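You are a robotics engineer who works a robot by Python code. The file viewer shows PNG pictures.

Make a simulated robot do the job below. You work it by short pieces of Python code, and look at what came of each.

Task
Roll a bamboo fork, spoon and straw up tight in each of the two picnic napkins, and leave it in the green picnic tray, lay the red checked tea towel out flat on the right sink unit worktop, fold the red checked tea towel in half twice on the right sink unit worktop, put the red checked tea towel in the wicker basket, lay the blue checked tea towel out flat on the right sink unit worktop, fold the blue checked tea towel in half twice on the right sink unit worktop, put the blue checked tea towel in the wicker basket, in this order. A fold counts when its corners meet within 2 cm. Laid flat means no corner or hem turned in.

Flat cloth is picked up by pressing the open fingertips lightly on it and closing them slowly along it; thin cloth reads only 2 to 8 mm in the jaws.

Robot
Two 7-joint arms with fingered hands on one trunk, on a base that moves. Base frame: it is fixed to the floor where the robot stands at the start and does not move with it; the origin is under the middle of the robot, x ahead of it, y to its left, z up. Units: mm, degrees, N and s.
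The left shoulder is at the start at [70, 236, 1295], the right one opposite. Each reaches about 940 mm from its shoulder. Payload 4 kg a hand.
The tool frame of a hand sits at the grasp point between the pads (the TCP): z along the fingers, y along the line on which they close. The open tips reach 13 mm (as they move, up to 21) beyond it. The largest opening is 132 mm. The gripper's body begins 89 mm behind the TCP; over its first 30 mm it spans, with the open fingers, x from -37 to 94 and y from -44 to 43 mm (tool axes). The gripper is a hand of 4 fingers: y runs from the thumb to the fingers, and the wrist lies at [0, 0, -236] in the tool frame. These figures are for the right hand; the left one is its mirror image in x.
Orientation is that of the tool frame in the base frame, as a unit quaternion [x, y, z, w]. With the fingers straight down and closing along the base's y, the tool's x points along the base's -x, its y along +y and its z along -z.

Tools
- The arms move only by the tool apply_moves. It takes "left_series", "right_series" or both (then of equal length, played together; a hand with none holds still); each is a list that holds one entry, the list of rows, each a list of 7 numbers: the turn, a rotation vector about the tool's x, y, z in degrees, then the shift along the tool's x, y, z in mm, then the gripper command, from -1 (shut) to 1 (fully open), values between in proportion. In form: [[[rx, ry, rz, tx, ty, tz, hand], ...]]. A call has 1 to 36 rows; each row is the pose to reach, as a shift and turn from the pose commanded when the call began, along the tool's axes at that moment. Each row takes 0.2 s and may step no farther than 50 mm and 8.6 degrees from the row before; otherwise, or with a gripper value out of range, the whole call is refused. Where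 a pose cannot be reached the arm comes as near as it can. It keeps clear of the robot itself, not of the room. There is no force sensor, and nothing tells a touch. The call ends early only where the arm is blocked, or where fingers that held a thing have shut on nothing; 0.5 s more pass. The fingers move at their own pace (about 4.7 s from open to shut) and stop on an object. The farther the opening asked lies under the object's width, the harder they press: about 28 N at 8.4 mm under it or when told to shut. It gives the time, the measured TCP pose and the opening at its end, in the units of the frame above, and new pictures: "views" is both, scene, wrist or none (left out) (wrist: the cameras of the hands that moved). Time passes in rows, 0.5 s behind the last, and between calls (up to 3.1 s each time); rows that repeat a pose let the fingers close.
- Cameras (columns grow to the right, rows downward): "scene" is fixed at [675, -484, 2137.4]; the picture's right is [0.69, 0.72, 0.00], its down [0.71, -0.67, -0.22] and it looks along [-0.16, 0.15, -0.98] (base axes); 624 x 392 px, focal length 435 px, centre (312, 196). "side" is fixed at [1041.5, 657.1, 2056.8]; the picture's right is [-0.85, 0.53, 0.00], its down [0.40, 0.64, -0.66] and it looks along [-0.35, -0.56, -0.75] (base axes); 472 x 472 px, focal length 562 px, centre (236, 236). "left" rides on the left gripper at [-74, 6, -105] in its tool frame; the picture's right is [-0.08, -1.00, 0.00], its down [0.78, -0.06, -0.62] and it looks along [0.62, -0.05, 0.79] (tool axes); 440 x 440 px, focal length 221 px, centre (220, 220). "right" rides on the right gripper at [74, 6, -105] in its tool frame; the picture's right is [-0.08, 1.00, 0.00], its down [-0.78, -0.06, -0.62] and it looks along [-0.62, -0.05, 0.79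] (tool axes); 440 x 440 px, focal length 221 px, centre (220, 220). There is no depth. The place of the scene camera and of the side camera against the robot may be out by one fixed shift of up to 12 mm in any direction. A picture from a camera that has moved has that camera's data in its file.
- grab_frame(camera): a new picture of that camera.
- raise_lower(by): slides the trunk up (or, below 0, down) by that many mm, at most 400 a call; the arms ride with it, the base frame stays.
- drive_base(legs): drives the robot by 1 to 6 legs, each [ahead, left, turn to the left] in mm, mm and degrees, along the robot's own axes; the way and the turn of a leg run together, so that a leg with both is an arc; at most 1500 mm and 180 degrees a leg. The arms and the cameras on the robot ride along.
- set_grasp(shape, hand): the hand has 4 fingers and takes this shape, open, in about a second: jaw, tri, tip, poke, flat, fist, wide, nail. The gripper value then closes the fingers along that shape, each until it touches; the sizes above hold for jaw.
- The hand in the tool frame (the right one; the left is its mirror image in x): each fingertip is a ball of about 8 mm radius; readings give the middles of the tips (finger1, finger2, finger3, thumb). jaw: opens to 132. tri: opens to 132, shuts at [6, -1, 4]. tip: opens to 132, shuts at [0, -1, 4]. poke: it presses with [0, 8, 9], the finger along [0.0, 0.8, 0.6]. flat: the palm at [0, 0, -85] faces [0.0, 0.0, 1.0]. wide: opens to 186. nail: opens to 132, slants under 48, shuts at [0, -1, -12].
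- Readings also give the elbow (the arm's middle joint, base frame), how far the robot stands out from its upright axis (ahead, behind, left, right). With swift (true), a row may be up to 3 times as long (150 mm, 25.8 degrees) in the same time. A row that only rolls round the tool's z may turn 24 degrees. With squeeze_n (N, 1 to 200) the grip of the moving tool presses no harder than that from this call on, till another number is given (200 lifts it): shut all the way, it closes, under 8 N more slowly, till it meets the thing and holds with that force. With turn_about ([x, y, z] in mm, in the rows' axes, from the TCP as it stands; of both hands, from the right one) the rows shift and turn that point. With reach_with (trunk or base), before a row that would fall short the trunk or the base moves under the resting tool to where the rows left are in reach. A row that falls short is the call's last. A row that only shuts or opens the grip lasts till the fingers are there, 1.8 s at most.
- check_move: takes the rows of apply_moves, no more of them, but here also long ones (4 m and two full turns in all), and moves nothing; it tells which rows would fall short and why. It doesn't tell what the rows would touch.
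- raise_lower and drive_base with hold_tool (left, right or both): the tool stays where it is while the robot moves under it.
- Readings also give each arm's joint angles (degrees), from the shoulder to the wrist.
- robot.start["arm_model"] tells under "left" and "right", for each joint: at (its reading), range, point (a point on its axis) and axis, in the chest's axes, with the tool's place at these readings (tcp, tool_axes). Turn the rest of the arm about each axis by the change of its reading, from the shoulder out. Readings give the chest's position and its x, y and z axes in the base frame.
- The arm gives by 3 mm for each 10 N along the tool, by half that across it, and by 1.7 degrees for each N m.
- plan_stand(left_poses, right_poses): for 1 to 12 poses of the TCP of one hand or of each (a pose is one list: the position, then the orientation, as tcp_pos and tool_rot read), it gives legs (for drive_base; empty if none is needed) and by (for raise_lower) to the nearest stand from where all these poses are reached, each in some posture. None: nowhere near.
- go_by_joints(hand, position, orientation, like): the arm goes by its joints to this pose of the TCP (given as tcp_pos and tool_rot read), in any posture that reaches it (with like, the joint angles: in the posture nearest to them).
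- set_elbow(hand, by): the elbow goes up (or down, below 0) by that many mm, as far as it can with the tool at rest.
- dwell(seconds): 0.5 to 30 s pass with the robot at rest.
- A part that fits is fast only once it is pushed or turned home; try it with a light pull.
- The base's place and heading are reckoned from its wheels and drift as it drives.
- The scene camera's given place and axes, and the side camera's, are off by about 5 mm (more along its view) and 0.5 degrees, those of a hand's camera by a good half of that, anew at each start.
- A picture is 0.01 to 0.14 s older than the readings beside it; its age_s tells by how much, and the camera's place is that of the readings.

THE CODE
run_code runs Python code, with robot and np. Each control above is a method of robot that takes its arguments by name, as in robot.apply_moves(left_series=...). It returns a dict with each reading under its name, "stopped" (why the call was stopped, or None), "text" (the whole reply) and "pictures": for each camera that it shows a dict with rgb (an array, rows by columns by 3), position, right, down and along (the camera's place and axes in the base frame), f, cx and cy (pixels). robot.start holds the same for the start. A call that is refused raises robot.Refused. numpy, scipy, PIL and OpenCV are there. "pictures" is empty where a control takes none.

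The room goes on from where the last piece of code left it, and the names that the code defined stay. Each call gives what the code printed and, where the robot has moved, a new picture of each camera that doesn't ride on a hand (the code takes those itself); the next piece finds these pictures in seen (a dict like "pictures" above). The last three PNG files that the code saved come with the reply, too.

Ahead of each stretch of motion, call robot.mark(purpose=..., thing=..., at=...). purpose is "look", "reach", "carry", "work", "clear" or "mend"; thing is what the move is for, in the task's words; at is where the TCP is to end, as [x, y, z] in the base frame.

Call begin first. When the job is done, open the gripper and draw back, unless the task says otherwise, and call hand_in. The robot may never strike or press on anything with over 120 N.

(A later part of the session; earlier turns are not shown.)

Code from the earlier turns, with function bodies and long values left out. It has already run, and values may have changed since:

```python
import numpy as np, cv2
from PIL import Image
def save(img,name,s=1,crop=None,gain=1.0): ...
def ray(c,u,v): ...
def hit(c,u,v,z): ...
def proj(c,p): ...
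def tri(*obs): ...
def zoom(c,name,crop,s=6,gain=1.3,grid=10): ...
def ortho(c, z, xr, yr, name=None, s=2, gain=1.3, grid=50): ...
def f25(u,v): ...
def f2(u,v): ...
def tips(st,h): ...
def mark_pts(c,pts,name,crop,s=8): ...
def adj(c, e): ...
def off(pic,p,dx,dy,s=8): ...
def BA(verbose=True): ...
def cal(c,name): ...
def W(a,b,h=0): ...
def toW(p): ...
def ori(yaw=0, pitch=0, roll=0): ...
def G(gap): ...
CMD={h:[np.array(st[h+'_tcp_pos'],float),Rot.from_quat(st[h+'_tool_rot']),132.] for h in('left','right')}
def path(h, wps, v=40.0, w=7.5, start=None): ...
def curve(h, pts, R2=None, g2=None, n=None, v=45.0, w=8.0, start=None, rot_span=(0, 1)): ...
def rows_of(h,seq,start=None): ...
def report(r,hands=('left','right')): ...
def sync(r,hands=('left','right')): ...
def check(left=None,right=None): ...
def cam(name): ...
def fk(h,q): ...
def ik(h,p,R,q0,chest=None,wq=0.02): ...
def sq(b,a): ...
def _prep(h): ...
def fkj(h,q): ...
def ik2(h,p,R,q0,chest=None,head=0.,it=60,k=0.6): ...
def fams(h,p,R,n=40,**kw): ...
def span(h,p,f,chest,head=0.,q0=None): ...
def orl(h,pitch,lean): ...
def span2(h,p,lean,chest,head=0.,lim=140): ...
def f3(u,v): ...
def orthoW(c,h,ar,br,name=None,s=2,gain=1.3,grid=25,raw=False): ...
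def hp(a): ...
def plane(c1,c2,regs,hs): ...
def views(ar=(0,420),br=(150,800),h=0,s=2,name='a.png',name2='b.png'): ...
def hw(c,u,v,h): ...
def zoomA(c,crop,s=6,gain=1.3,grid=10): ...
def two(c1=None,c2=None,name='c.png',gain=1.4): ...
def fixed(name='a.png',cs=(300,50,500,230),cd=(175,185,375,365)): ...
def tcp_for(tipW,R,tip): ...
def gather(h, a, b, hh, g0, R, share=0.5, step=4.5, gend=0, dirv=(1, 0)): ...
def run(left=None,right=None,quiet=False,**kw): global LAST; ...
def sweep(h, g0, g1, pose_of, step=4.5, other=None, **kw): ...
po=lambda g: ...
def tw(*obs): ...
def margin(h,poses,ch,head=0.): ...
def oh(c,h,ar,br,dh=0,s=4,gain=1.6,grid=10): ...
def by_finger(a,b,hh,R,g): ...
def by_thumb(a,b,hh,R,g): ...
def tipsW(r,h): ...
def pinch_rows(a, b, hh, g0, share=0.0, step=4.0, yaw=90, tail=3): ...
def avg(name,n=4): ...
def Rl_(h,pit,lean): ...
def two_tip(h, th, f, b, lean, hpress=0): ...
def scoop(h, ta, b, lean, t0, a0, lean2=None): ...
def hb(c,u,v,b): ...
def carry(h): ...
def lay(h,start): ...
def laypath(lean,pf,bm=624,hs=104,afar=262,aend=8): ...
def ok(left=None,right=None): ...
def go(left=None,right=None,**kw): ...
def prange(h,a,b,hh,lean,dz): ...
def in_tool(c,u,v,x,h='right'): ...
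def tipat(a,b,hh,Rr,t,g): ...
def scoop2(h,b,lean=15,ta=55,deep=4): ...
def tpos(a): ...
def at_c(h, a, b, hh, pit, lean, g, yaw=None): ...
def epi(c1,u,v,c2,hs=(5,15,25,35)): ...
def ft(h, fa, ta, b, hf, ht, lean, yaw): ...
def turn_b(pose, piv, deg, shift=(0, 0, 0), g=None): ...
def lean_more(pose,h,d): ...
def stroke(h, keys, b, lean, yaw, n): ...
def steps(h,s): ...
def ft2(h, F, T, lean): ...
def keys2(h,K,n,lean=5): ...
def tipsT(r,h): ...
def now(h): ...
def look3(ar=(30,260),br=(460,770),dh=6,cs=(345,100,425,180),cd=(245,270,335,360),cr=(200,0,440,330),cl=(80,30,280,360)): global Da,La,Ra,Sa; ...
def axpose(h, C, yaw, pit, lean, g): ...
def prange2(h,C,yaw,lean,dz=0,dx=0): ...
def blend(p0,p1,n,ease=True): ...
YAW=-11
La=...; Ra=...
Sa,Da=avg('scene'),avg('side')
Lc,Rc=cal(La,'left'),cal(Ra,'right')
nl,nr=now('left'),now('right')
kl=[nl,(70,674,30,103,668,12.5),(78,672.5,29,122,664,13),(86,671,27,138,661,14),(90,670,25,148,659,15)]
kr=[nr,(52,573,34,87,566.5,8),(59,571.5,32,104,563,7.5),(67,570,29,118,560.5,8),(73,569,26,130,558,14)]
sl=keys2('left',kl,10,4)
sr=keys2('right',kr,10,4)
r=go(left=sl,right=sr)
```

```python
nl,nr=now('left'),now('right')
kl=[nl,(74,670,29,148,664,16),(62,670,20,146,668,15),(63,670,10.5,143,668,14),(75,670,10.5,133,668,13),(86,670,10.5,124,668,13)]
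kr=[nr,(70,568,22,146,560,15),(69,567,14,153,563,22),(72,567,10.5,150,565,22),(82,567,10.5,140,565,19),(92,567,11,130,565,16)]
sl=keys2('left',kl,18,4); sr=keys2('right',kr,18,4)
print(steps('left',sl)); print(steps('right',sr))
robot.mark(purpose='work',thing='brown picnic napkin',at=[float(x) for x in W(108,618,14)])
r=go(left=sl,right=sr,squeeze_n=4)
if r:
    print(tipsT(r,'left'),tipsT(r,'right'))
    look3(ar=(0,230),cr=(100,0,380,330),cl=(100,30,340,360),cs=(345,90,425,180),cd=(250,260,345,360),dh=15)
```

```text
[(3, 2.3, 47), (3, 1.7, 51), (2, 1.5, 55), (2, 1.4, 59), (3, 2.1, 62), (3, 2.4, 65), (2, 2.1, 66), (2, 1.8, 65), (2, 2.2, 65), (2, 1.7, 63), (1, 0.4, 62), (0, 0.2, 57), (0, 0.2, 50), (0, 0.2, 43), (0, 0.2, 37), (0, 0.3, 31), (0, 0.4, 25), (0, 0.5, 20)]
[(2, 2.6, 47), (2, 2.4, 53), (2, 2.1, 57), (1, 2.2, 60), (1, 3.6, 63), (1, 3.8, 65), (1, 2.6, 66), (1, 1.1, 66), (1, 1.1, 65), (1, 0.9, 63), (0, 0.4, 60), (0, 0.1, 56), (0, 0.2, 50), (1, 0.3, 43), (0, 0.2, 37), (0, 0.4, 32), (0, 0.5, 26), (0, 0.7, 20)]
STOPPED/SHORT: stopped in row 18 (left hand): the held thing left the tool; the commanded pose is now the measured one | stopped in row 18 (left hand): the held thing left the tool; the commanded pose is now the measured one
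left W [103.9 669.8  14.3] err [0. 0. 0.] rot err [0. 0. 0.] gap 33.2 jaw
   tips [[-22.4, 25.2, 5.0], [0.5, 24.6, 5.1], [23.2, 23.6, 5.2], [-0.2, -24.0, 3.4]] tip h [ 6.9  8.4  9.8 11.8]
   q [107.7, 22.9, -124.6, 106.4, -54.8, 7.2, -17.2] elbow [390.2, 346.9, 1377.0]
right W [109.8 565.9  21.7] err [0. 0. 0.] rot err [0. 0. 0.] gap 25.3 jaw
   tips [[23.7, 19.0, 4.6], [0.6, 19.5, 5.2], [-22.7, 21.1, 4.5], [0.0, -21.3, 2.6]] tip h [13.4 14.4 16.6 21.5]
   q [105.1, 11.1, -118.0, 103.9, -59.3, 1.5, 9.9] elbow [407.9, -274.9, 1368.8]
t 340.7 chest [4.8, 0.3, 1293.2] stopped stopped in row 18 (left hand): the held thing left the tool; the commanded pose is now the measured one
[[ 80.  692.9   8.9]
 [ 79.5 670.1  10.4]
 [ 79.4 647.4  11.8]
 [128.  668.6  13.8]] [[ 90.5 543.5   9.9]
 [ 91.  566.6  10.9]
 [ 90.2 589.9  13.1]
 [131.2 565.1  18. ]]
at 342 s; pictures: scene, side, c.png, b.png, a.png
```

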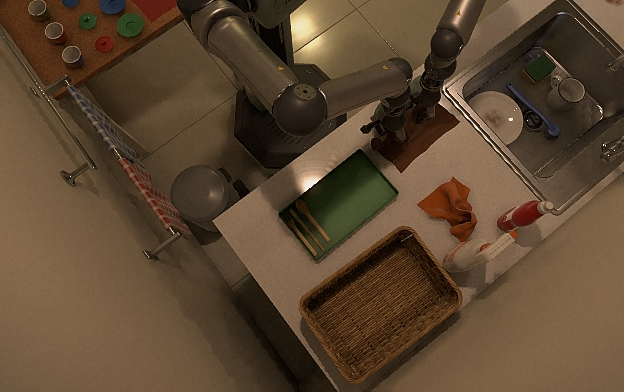

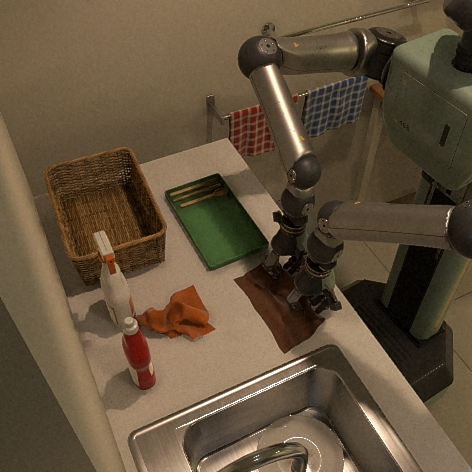

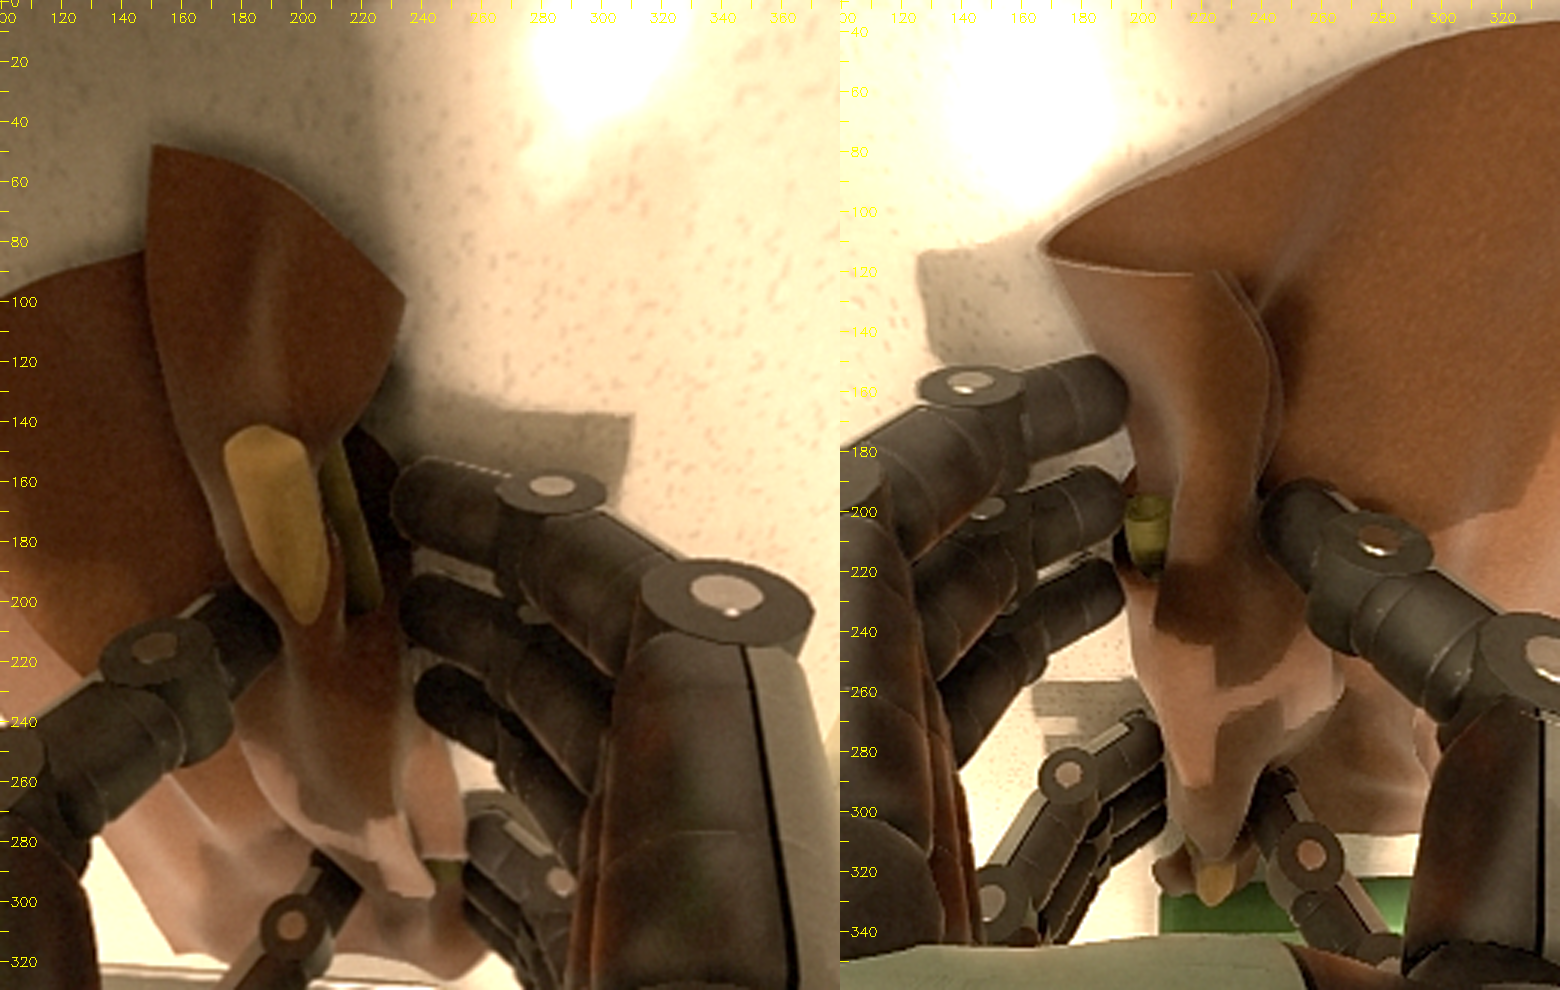

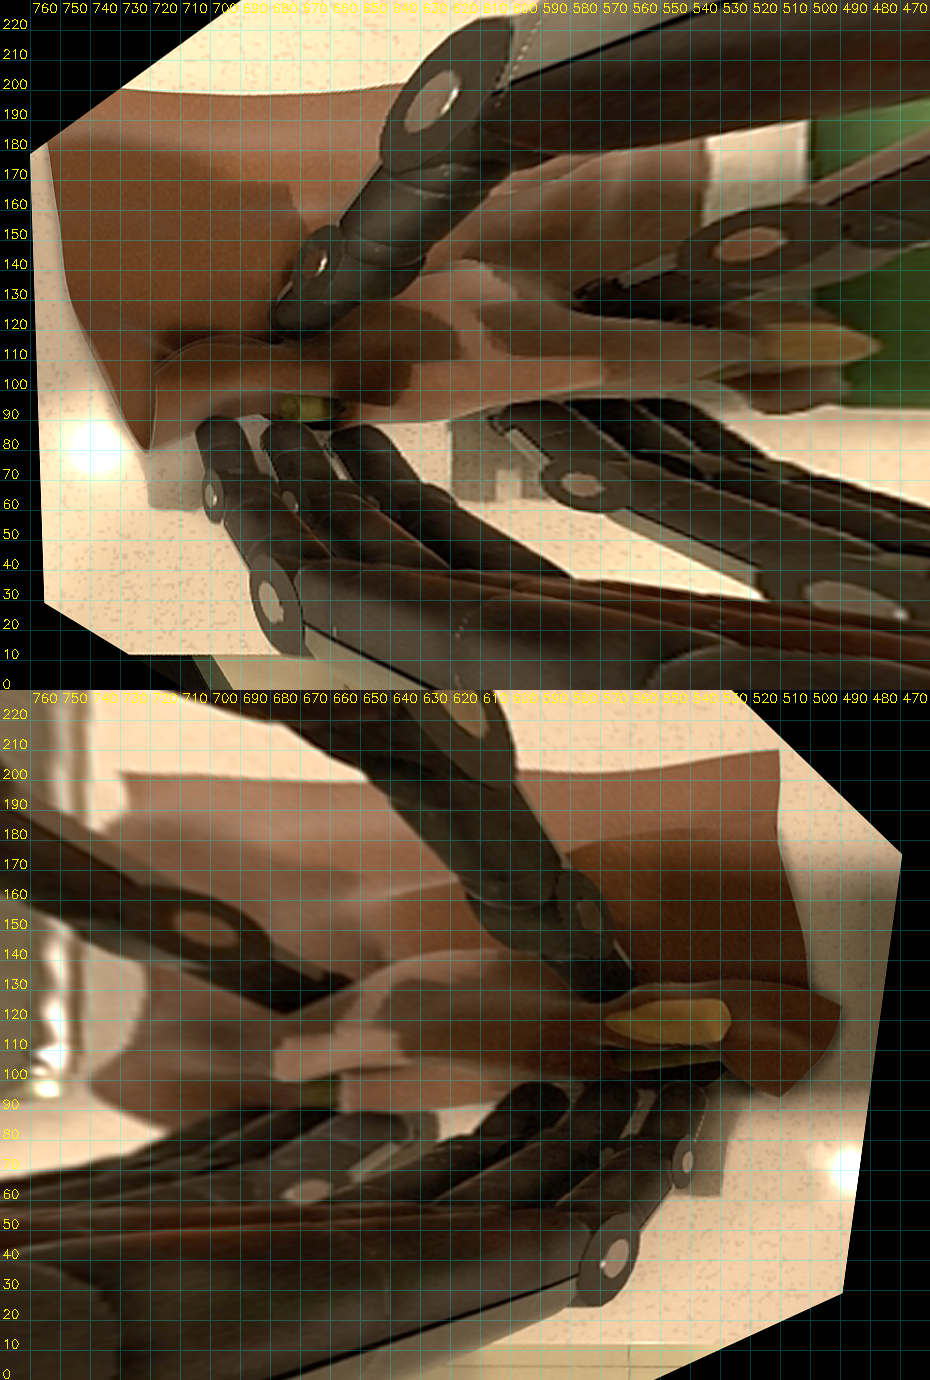

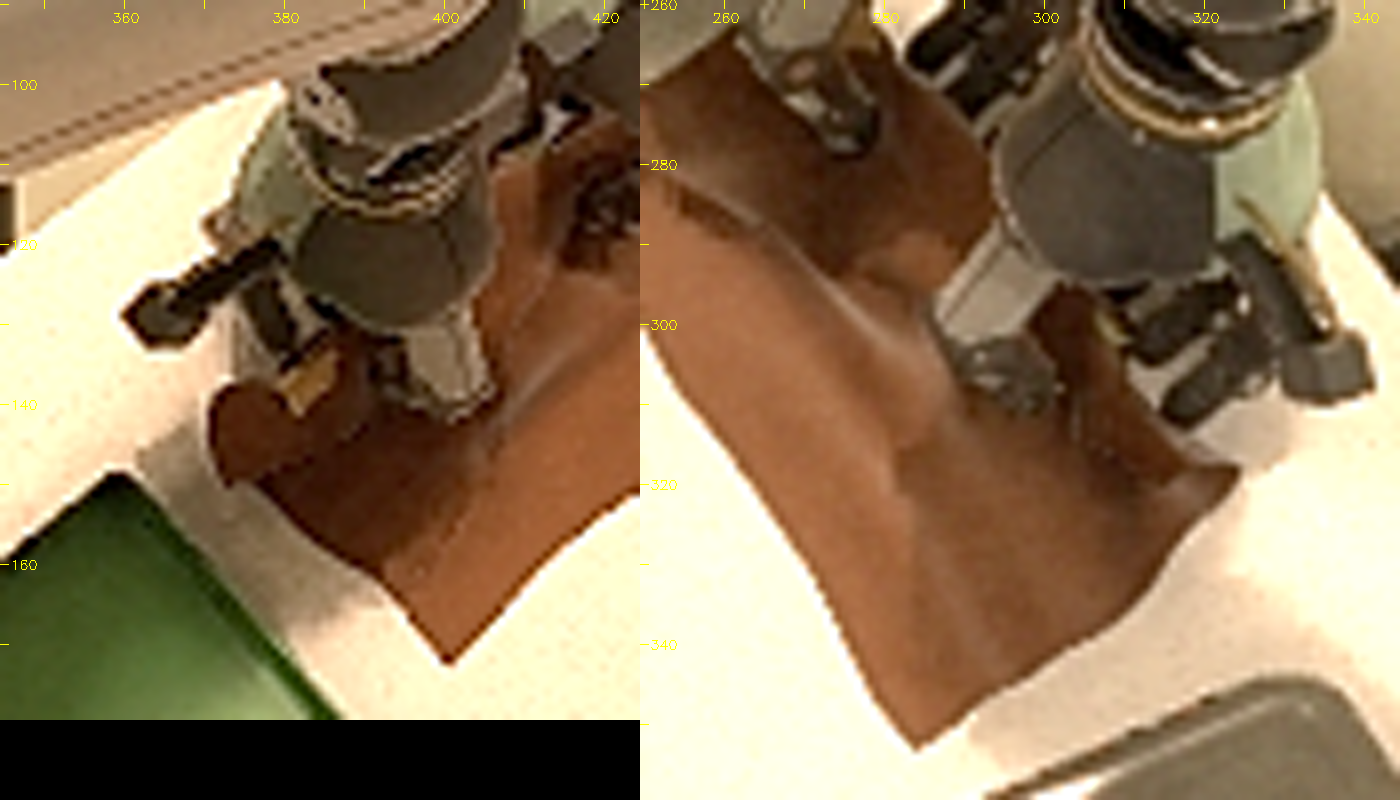

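```python
pl=axpose('left',(104,669.5,11.5),0,-3,4,19); pr=axpose('right',(110.5,566,13.5),-2,-7,4,18)
r=go(left=[pl]*3,right=[pr]*3,squeeze_n=4)
if r:
    print(tipsT(r,'left'),tipsT(r,'right'))
    R,L=two(gain=2.0)
```

```text
left W [102.3 669.8  14. ] err [-0.5  0.   0.1] rot err [-0.4 -0.1 -0.1] gap 26.0 jaw
   tips [[-22.8, 19.7, 3.9], [0.3, 18.9, 3.8], [22.8, 20.5, 4.1], [-0.6, -20.7, 2.7]] tip h [ 7.6  9.4 10.5 12.2]
   q [107.5, 23.3, -124.2, 107.4, -55.2, 5.7, -14.0] elbow [388.9, 349.0, 1375.0]
right W [108.8 566.   21.7] err [-0.1  0.2  0.4] rot err [-0.  0. -0.] gap 21.6 jaw
   tips [[22.7, 16.7, 4.5], [0.3, 17.1, 5.8], [-22.7, 19.3, 4.8], [-0.7, -18.1, 2.9]] tip h [13.7 13.9 16.2 21.1]
   q [105.3, 10.8, -118.2, 104.5, -59.4, 0.7, 9.7] elbow [408.0, -273.9, 1370.3]
t 342.7 chest [5.0, 0.4, 1293.3] stopped None
[[ 82.8 692.3   9.6]
 [ 83.6 669.2  11.4]
 [ 82.  646.8  12.5]
 [123.1 670.3  14.2]] [[ 92.2 544.2  10.2]
 [ 92.6 566.6  10.4]
 [ 90.9 589.6  12.7]
 [127.2 566.2  17.6]]
at 343 s; pictures: scene, side, c.png
```

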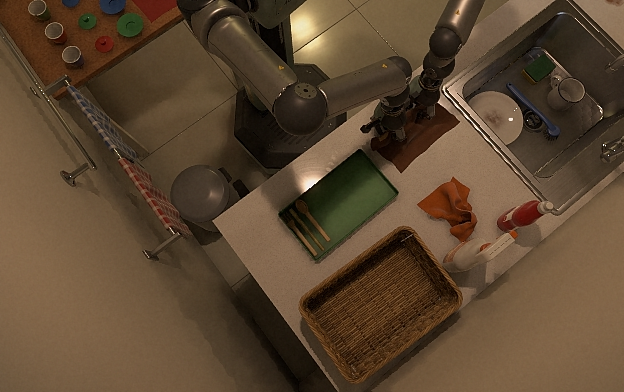

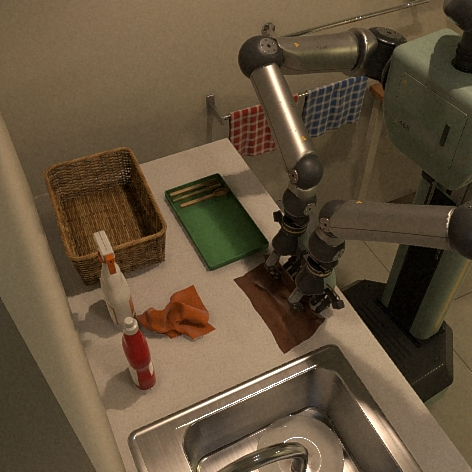

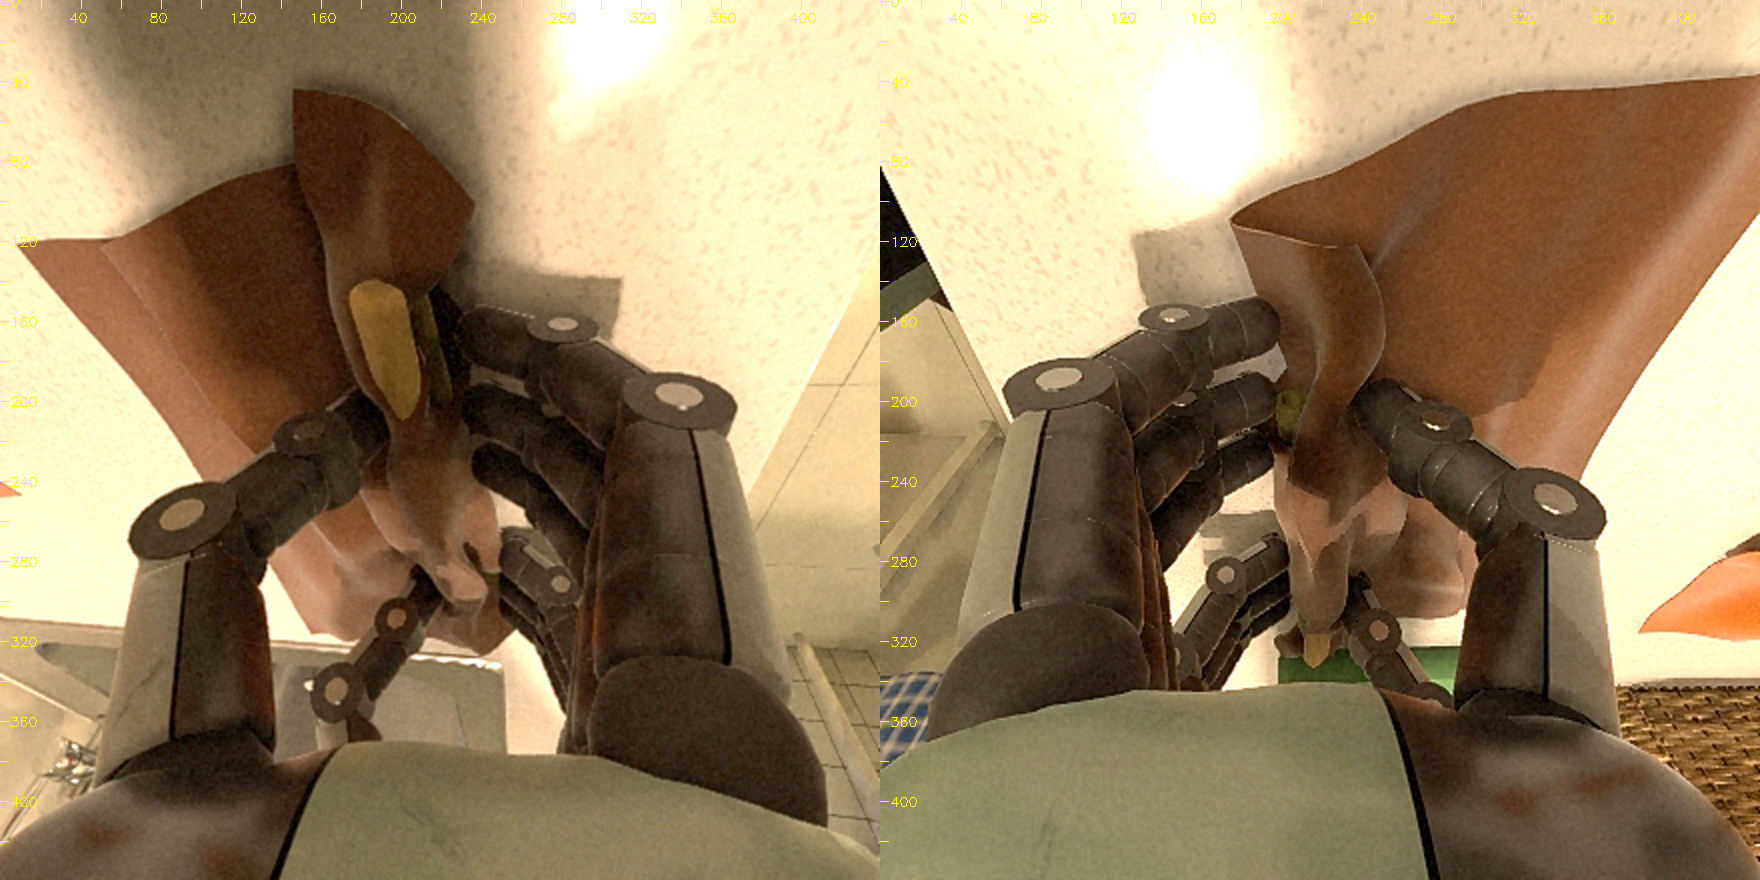

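```python
YAW=-10; CL=np.array([96,669.5,50.]); CR=np.array([78,567.5,50.])
sl=blend(CMD['left'],axpose('left',CL,YAW,28,4,19),8); sr=blend(CMD['right'],axpose('right',CR,YAW,26,4,17),8)
r=go(left=sl,right=sr)
if r:
    print(tipsT(r,'left'),tipsT(r,'right'))
    R,L=two(gain=2.0); S,D=fixed(cs=(330,60,480,210), cd=(220,220,370,370))
```

```text
STOPPED/SHORT: stopped in row 8 (left hand): the held thing left the tool; the commanded pose is now the measured one | stopped in row 8 (left hand): the held thing left the tool; the commanded pose is now the measured one
left W [ 97.7 669.3  51.7] err [0. 0. 0.] rot err [0. 0. 0.] gap 20.0 jaw
   tips [[-22.7, 17.5, 4.8], [0.0, 17.7, 5.1], [22.4, 16.8, 5.6], [0.0, -19.5, 3.2]] tip h [54.2 55.5 56.  39.8]
   q [107.1, 3.3, -133.2, 74.0, -70.7, 51.7, -43.4] elbow [409.0, 233.1, 1374.9]
right W [ 79.8 566.2  57.7] err [0. 0. 0.] rot err [0. 0. 0.] gap 18.9 jaw
   tips [[23.5, 14.8, 3.2], [-0.3, 14.7, 4.9], [-22.5, 16.0, 4.2], [0.4, -15.6, 1.9]] tip h [59.7 59.7 62.3 49.2]
   q [101.3, 12.8, -113.8, 85.9, -65.0, 37.7, 1.6] elbow [410.8, -285.1, 1348.1]
t 345.6 chest [5.5, -0.4, 1293.4] stopped stopped in row 8 (left hand): the held thing left the tool; the commanded pose is now the measured one
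[[ 83.5 694.5  56.2]
 [ 79.9 672.1  57.5]
 [ 77.2 649.9  58. ]
 [113.2 666.2  41.8]] [[ 60.5 546.1  56.2]
 [ 64.8 569.5  56.2]
 [ 68.4 591.3  58.8]
 [ 92.8 563.7  45.7]]
at 346 s; pictures: scene, side, c.png, a.png
```

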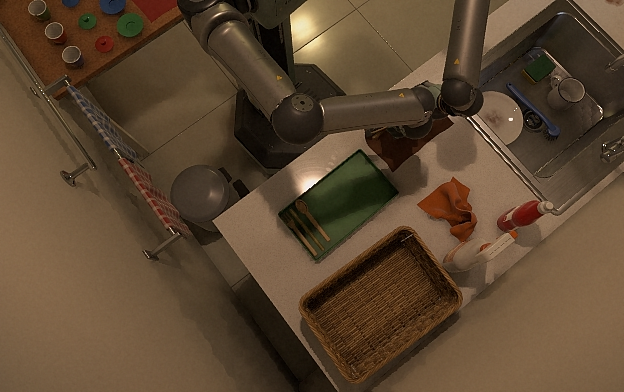

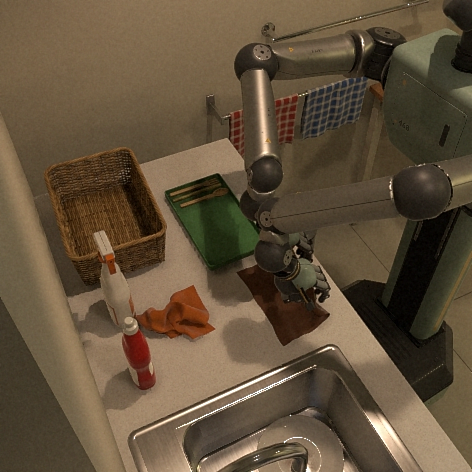

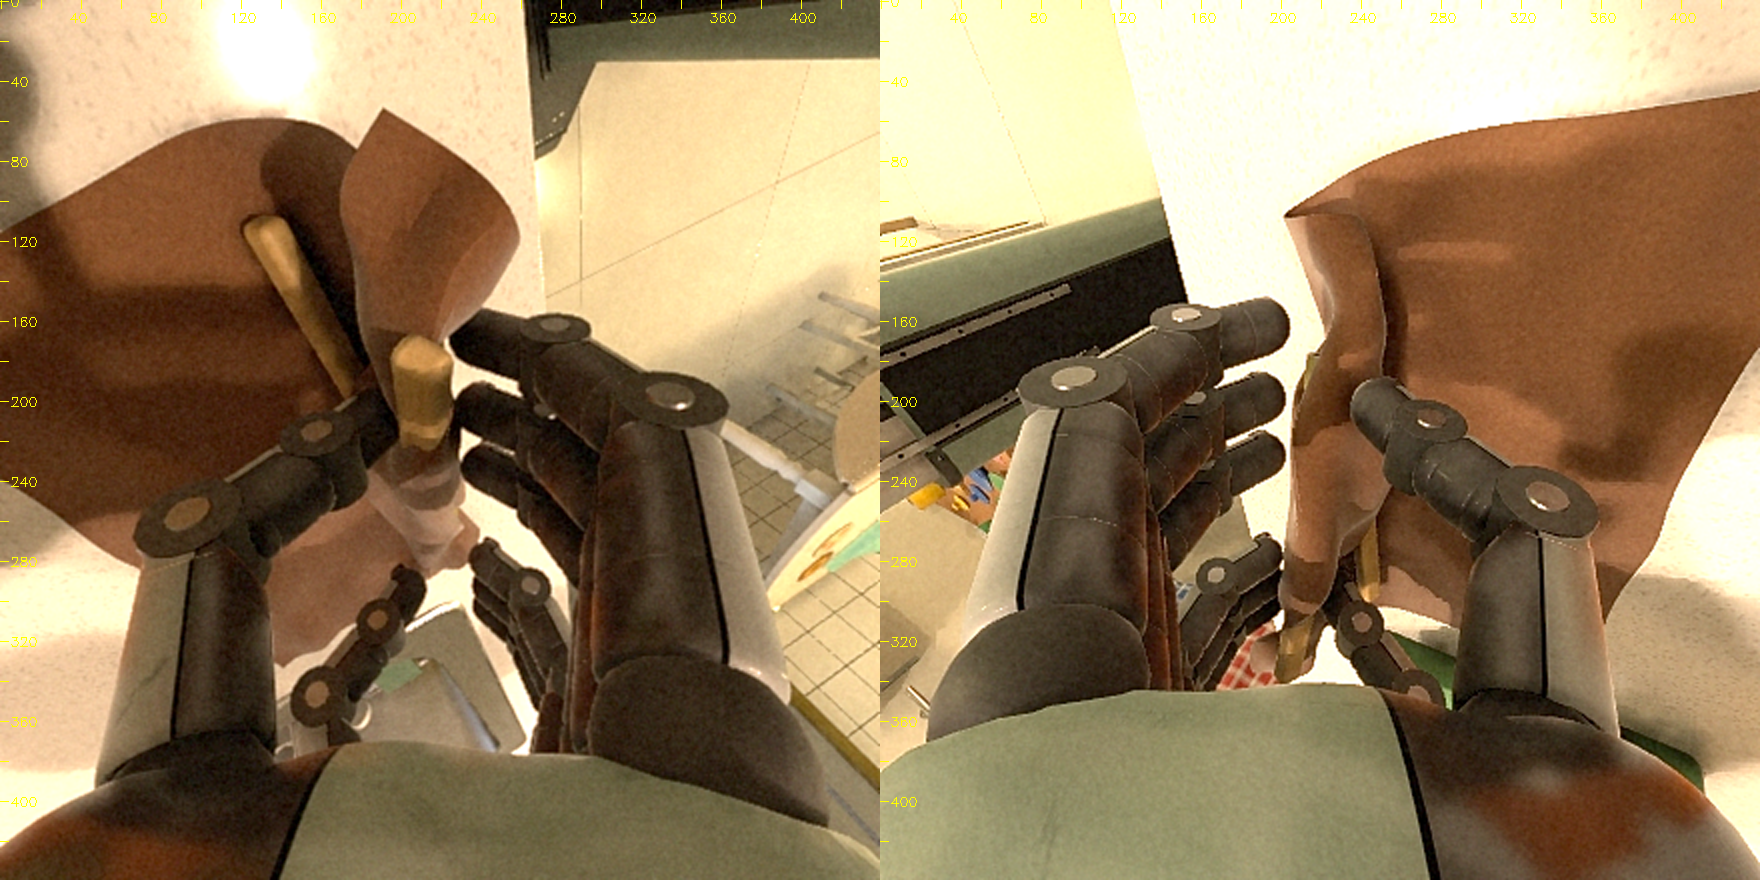

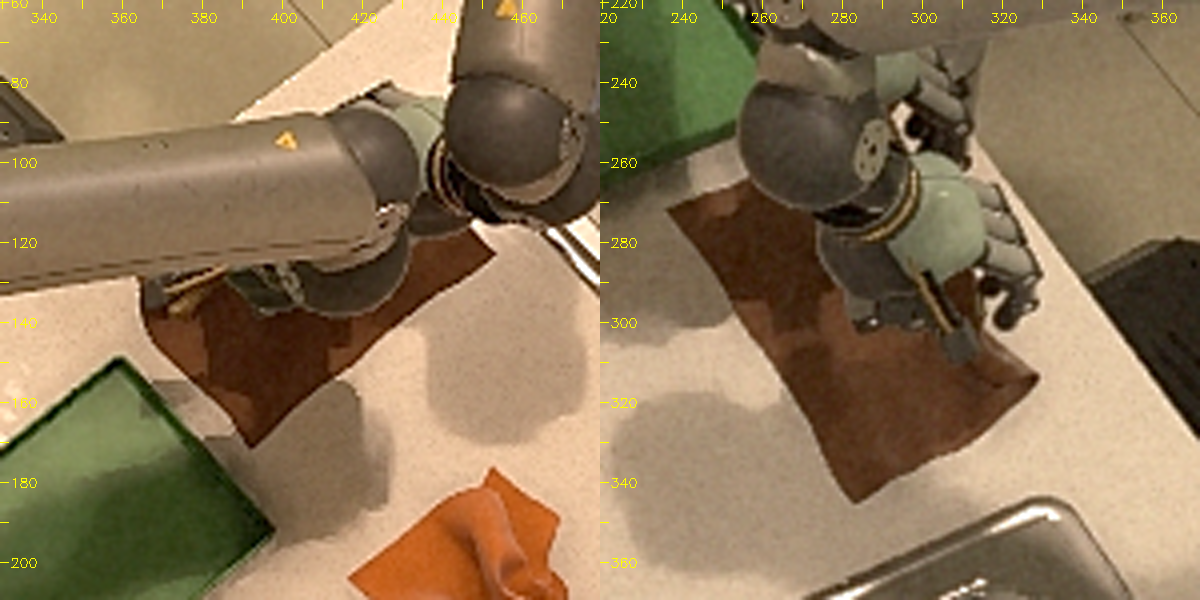

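```python
Ra,La,Sa,Da=avg('right'),avg('left'),avg('scene'),avg('side')
Image.fromarray(np.hstack([zoomA(Ra,(100,40,280,320),4,2.6,10),zoomA(La,(170,70,330,350),4,2.6,10)])).save('c.png')
Sc,Dc,Lc,Rc=cal(Sa,'scene'),cal(Da,'side'),cal(La,'left'),cal(Ra,'right')
print('B',hw(Rc,132,110,3.5+6),hw(Rc,172,190,3.5+6),hw(Lc,243,298,-2+6),hw(Lc,245,268,-2+6),hw(Sc,372,138,6))
print('left corner',tw((Lc,202,108),(Dc,329,313.5)),tw((Lc,202,108),(Rc,238,268)))
for H in(5,15,25,35): print(H,[tuple(hw(Lc,u,v,H-2)[:2]) for u,v in[(222,160),(251,160),(208,220),(251,240),(215,178)]])
Image.fromarray(np.vstack([oh(La,'left',(20,230),(460,770),dh=3,s=3),oh(Ra,'right',(20,230),(460,770),dh=3,s=3)])).save('b.png')
```

```text
B [ 96.1 515.3   9.5] [ 96.5 574.2   9.5] [ 91.2 501.9   4. ] [ 94.5 558.8   4. ] [ 92.5 517.3   6. ]
left corner (array([ 65., 713.,   5.]), [0.1, 0.1]) (array([ 69., 714.,  11.]), [0.0, 0.0])
5 [(np.float64(76.2), np.float64(675.7)), (np.float64(100.2), np.float64(678.6)), (np.float64(55.1), np.float64(610.9)), (np.float64(100.6), np.float64(600.3)), (np.float64(68.2), np.float64(659.0))]
15 [(np.float64(81.8), np.float64(680.4)), (np.float64(104.1), np.float64(683.0)), (np.float64(62.1), np.float64(620.1)), (np.float64(104.5), np.float64(610.2)), (np.float64(74.3), np.float64(664.8))]
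25 [(np.float64(87.4), np.float64(685.0)), (np.float64(108.0), np.float64(687.5)), (np.float64(69.2), np.float64(629.2)), (np.float64(108.4), np.float64(620.1)), (np.float64(80.5), np.float64(670.6))]
35 [(np.float64(92.9), np.float64(689.7)), (np.float64(111.9), np.float64(692.0)), (np.float64(76.2), np.float64(638.4)), (np.float64(112.2), np.float64(630.0)), (np.float64(86.6), np.float64(676.4))]
at 346 s; pictures: c.png, b.png
```

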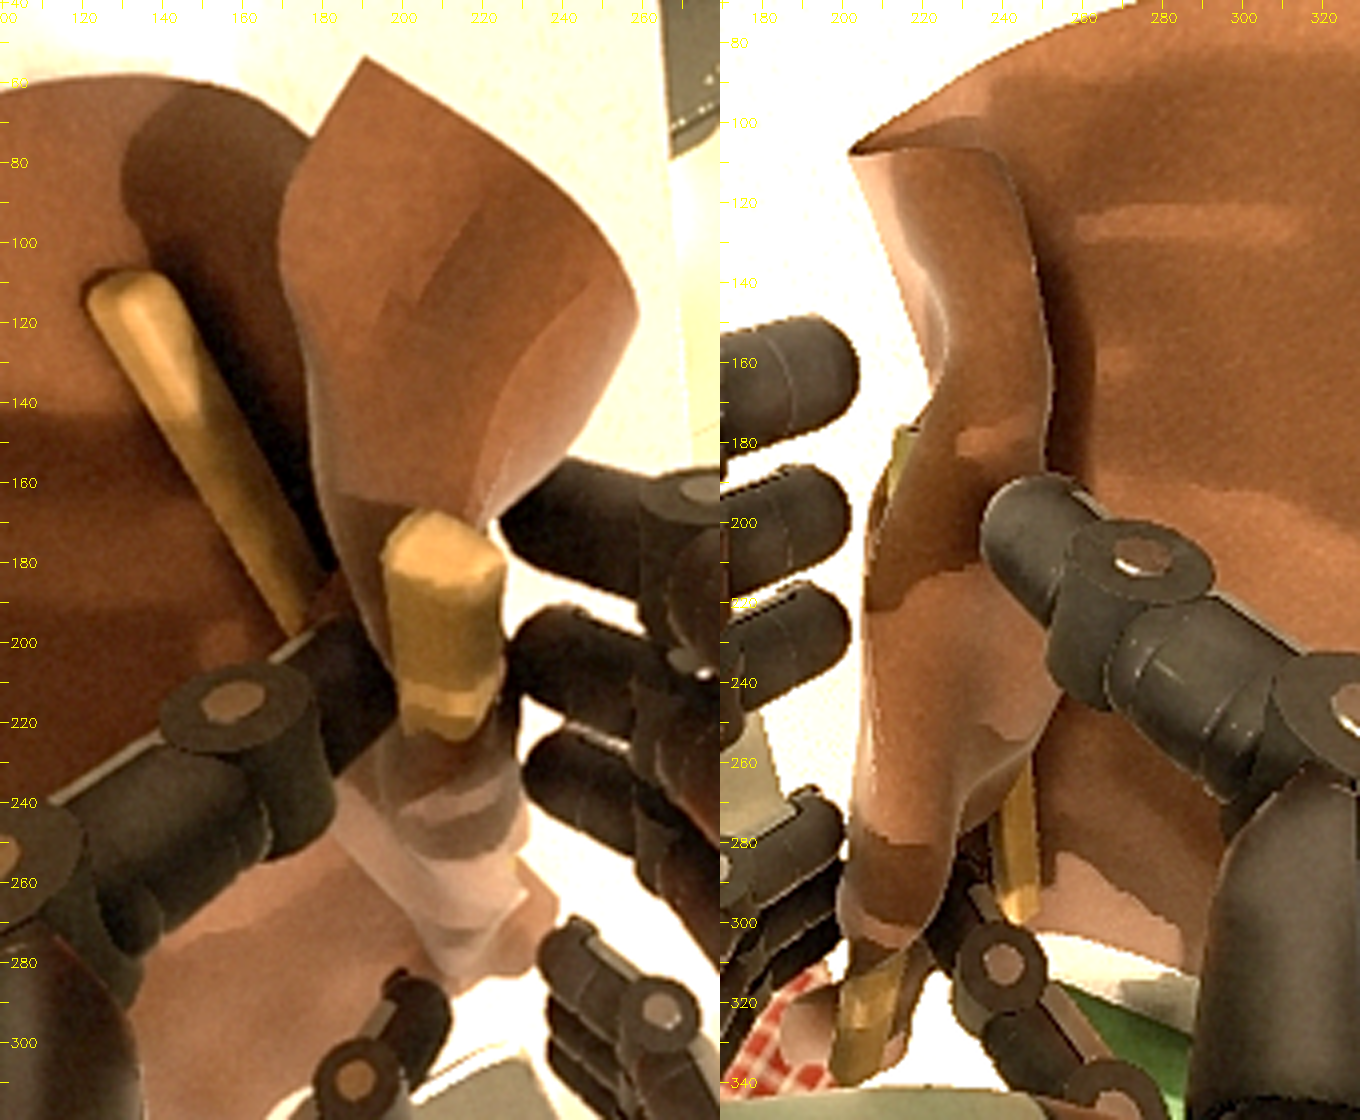

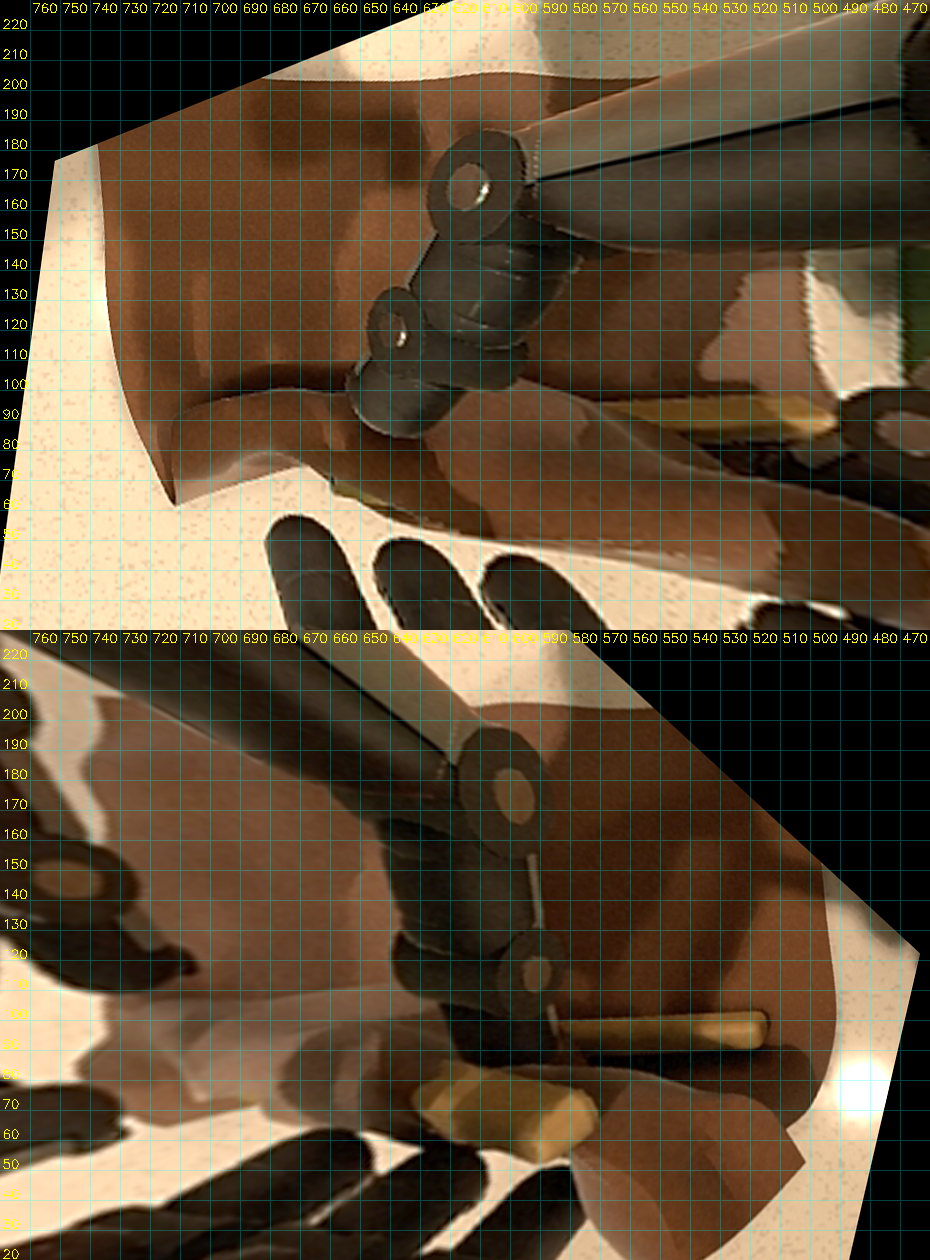

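```python
robot.mark(purpose='mend',thing='brown picnic napkin',at=[float(x) for x in W(72,568,22)])
sr=blend(CMD['right'],axpose('right',(72,568,23),-8,44,4,17),7)
e=sr[-1]; F=toW(e[0]+e[1].apply([0,e[2]/2+8,5]))-[0,0,3.5]; T=toW(e[0]+e[1].apply([0,-e[2]/2-10,4]))-[0,0,3.5]; print(F,T)
sr+=keys2('right',[[*F,*T],(61,570,35,94,565,15),(62,570,38,112,563,20),(60,570,48,130,561,34)],9,4)
pL=axpose('left',(50,790,140),0,0,8,70)
sl=curve('left',[CMD['left'][0]+[0,0,70],pL[0]],pL[1],70,n=14)
r=go(left=sl,right=sr,squeeze_n=8)
if r:
    print(tipsT(r,'right'))
    R,L=two(gain=1.8); S,D=fixed(cs=(330,60,480,210), cd=(220,220,370,370))
```

```text
[ 59.19580634 569.83473307  34.79772772] [ 84.80419366 566.16526693  11.20227228]
left W [ 48.8 791.2 142. ] err [-0.2  0.5 -0.5] rot err [ 0.1 -0.   0.2] gap 68.9 jaw
   tips [[-22.8, 42.1, 4.9], [-0.1, 43.8, 5.2], [22.3, 41.8, 4.8], [-0.4, -43.9, 4.1]] tip h [133.9 136.8 140.3 138. ]
   q [126.7, 49.3, -123.9, 121.0, -66.6, 20.7, -26.4] elbow [278.0, 481.9, 1425.9]
right W [ 94.5 566.   49.2] err [-0.4  0.8  0.1] rot err [ 0.2 -0.1 -0.1] gap 52.8 jaw
   tips [[22.8, 35.1, 5.7], [-0.3, 34.9, 5.2], [-22.7, 34.7, 5.3], [-0.2, -36.0, 2.8]] tip h [49.2 51.3 52.7 39.1]
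   q [103.1, 13.4, -113.0, 93.7, -64.2, 22.8, 4.7] elbow [407.8, -288.0, 1359.2]
t 350.1 chest [4.8, 1.1, 1293.1] stopped None
[[ 56.1 548.4  45.7]
 [ 59.6 571.1  47.8]
 [ 62.9 593.2  49.2]
 [128.9 562.1  35.6]]
at 350 s; pictures: scene, side, c.png, a.png
```

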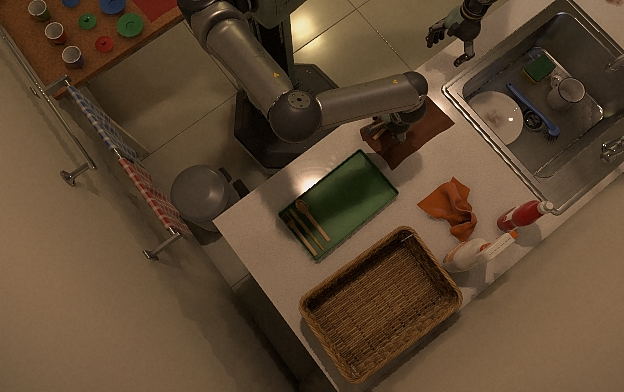

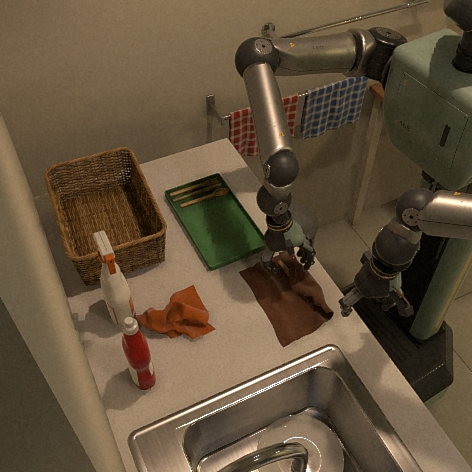

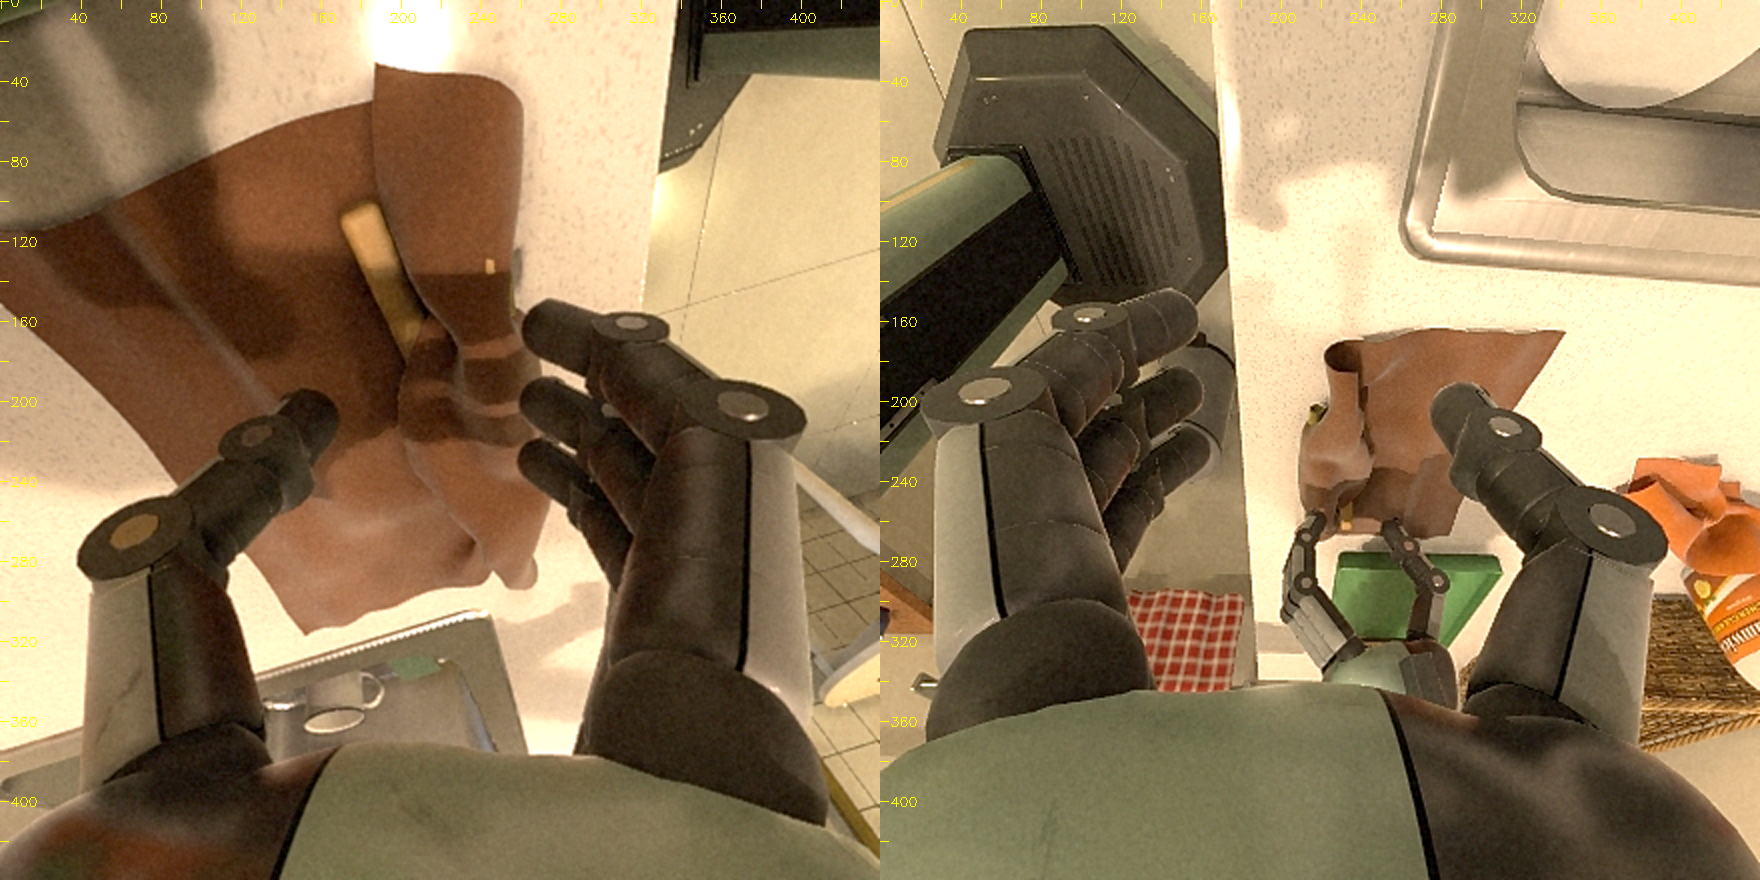

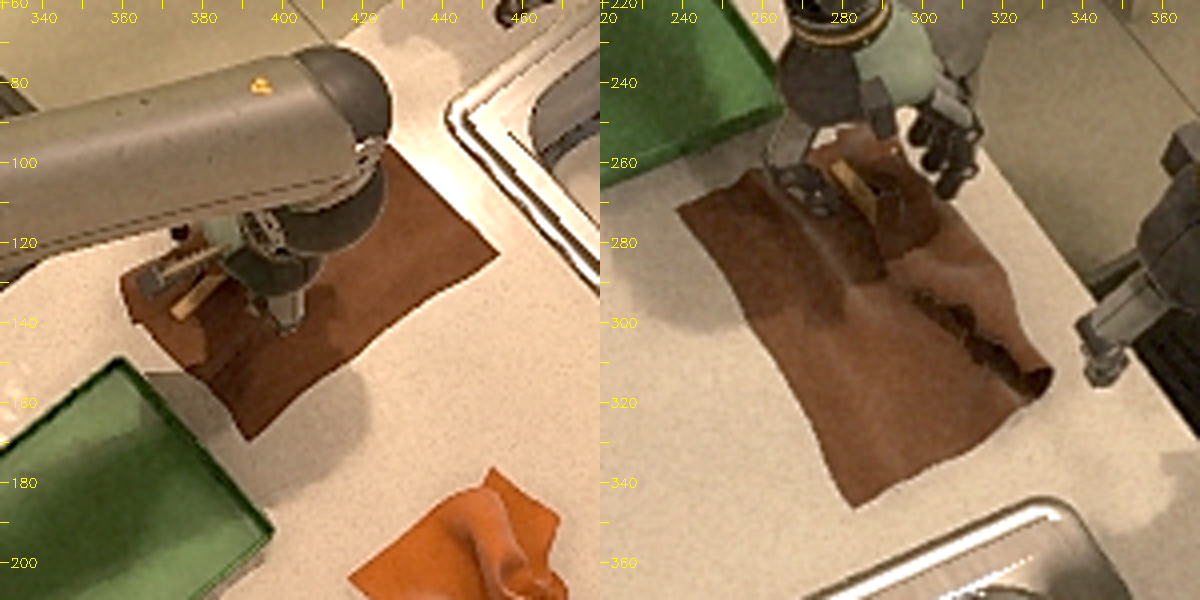

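```python
look3(ar=(0,240),cr=(100,0,300,330),cl=(190,140,350,290),cs=(345,90,465,180),cd=(230,240,345,360),dh=4)
Image.fromarray(np.hstack([zoomA(Ra,(140,20,290,310),4,2.4,10),zoomA(La,(195,155,295,280),9,2.4,10)[:1160]]) if False else zoomA(La,(195,155,315,280),9,2.4,10)).save('c.png')
```

```text
Traceback (most recent call last):
  File "code152", line 1, in <module>
    look3(ar=(0,240),cr=(100,0,300,330),cl=(190,140,350,290),cs=(345,90,465,180),cd=(230,240,345,360),dh=4)
    ~~~~~^^^^^^^^^^^^^^^^^^^^^^^^^^^^^^^^^^^^^^^^^^^^^^^^^^^^^^^^^^^^^^^^^^^^^^^^^^^^^^^^^^^^^^^^^^^^^^^^^^
  File "code133", line 4, in look3
    Image.fromarray(np.hstack([zoomA(Ra,cr,3,2.0,10),zoomA(La,cl,3,2.0,10)])).save('c.png')
                    ~~~~~~~~~^^^^^^^^^^^^^^^^^^^^^^^^^^^^^^^^^^^^^^^^^^^^^^^
ValueError: all the input array dimensions except for the concatenation axis must match exactly, but along dimension 0, the array at index 0 has size 990 and the array at index 1 has size 450
at 350 s; pictures: none, as the robot has not moved
```

```python
def hs(*ims):
    H_=max(i.shape[0] for i in ims); return np.hstack([np.pad(x,((0,H_-x.shape[0]),(0,0),(0,0))) for x in ims])
def save(a,n): Image.fromarray(a).save(n)
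Ra,La,Sa,Da=avg('right'),avg('left'),avg('scene'),avg('side')
save(hs(zoomA(Ra,(140,20,290,310),4,2.4,10),zoomA(La,(195,155,295,280),9,2.4,10)),'c.png')
Sc,Dc,Lc,Rc=cal(Sa,'scene'),cal(Da,'side'),cal(La,'left'),cal(Ra,'right')
save(hs(oh(La,'left',(0,240),(460,770),dh=3,s=3),orthoW(Dc,3,(0,240),(460,770),s=3,grid=10,gain=1.6)),'b.png')
```

```text
at 350 s; pictures: c.png, b.png
```

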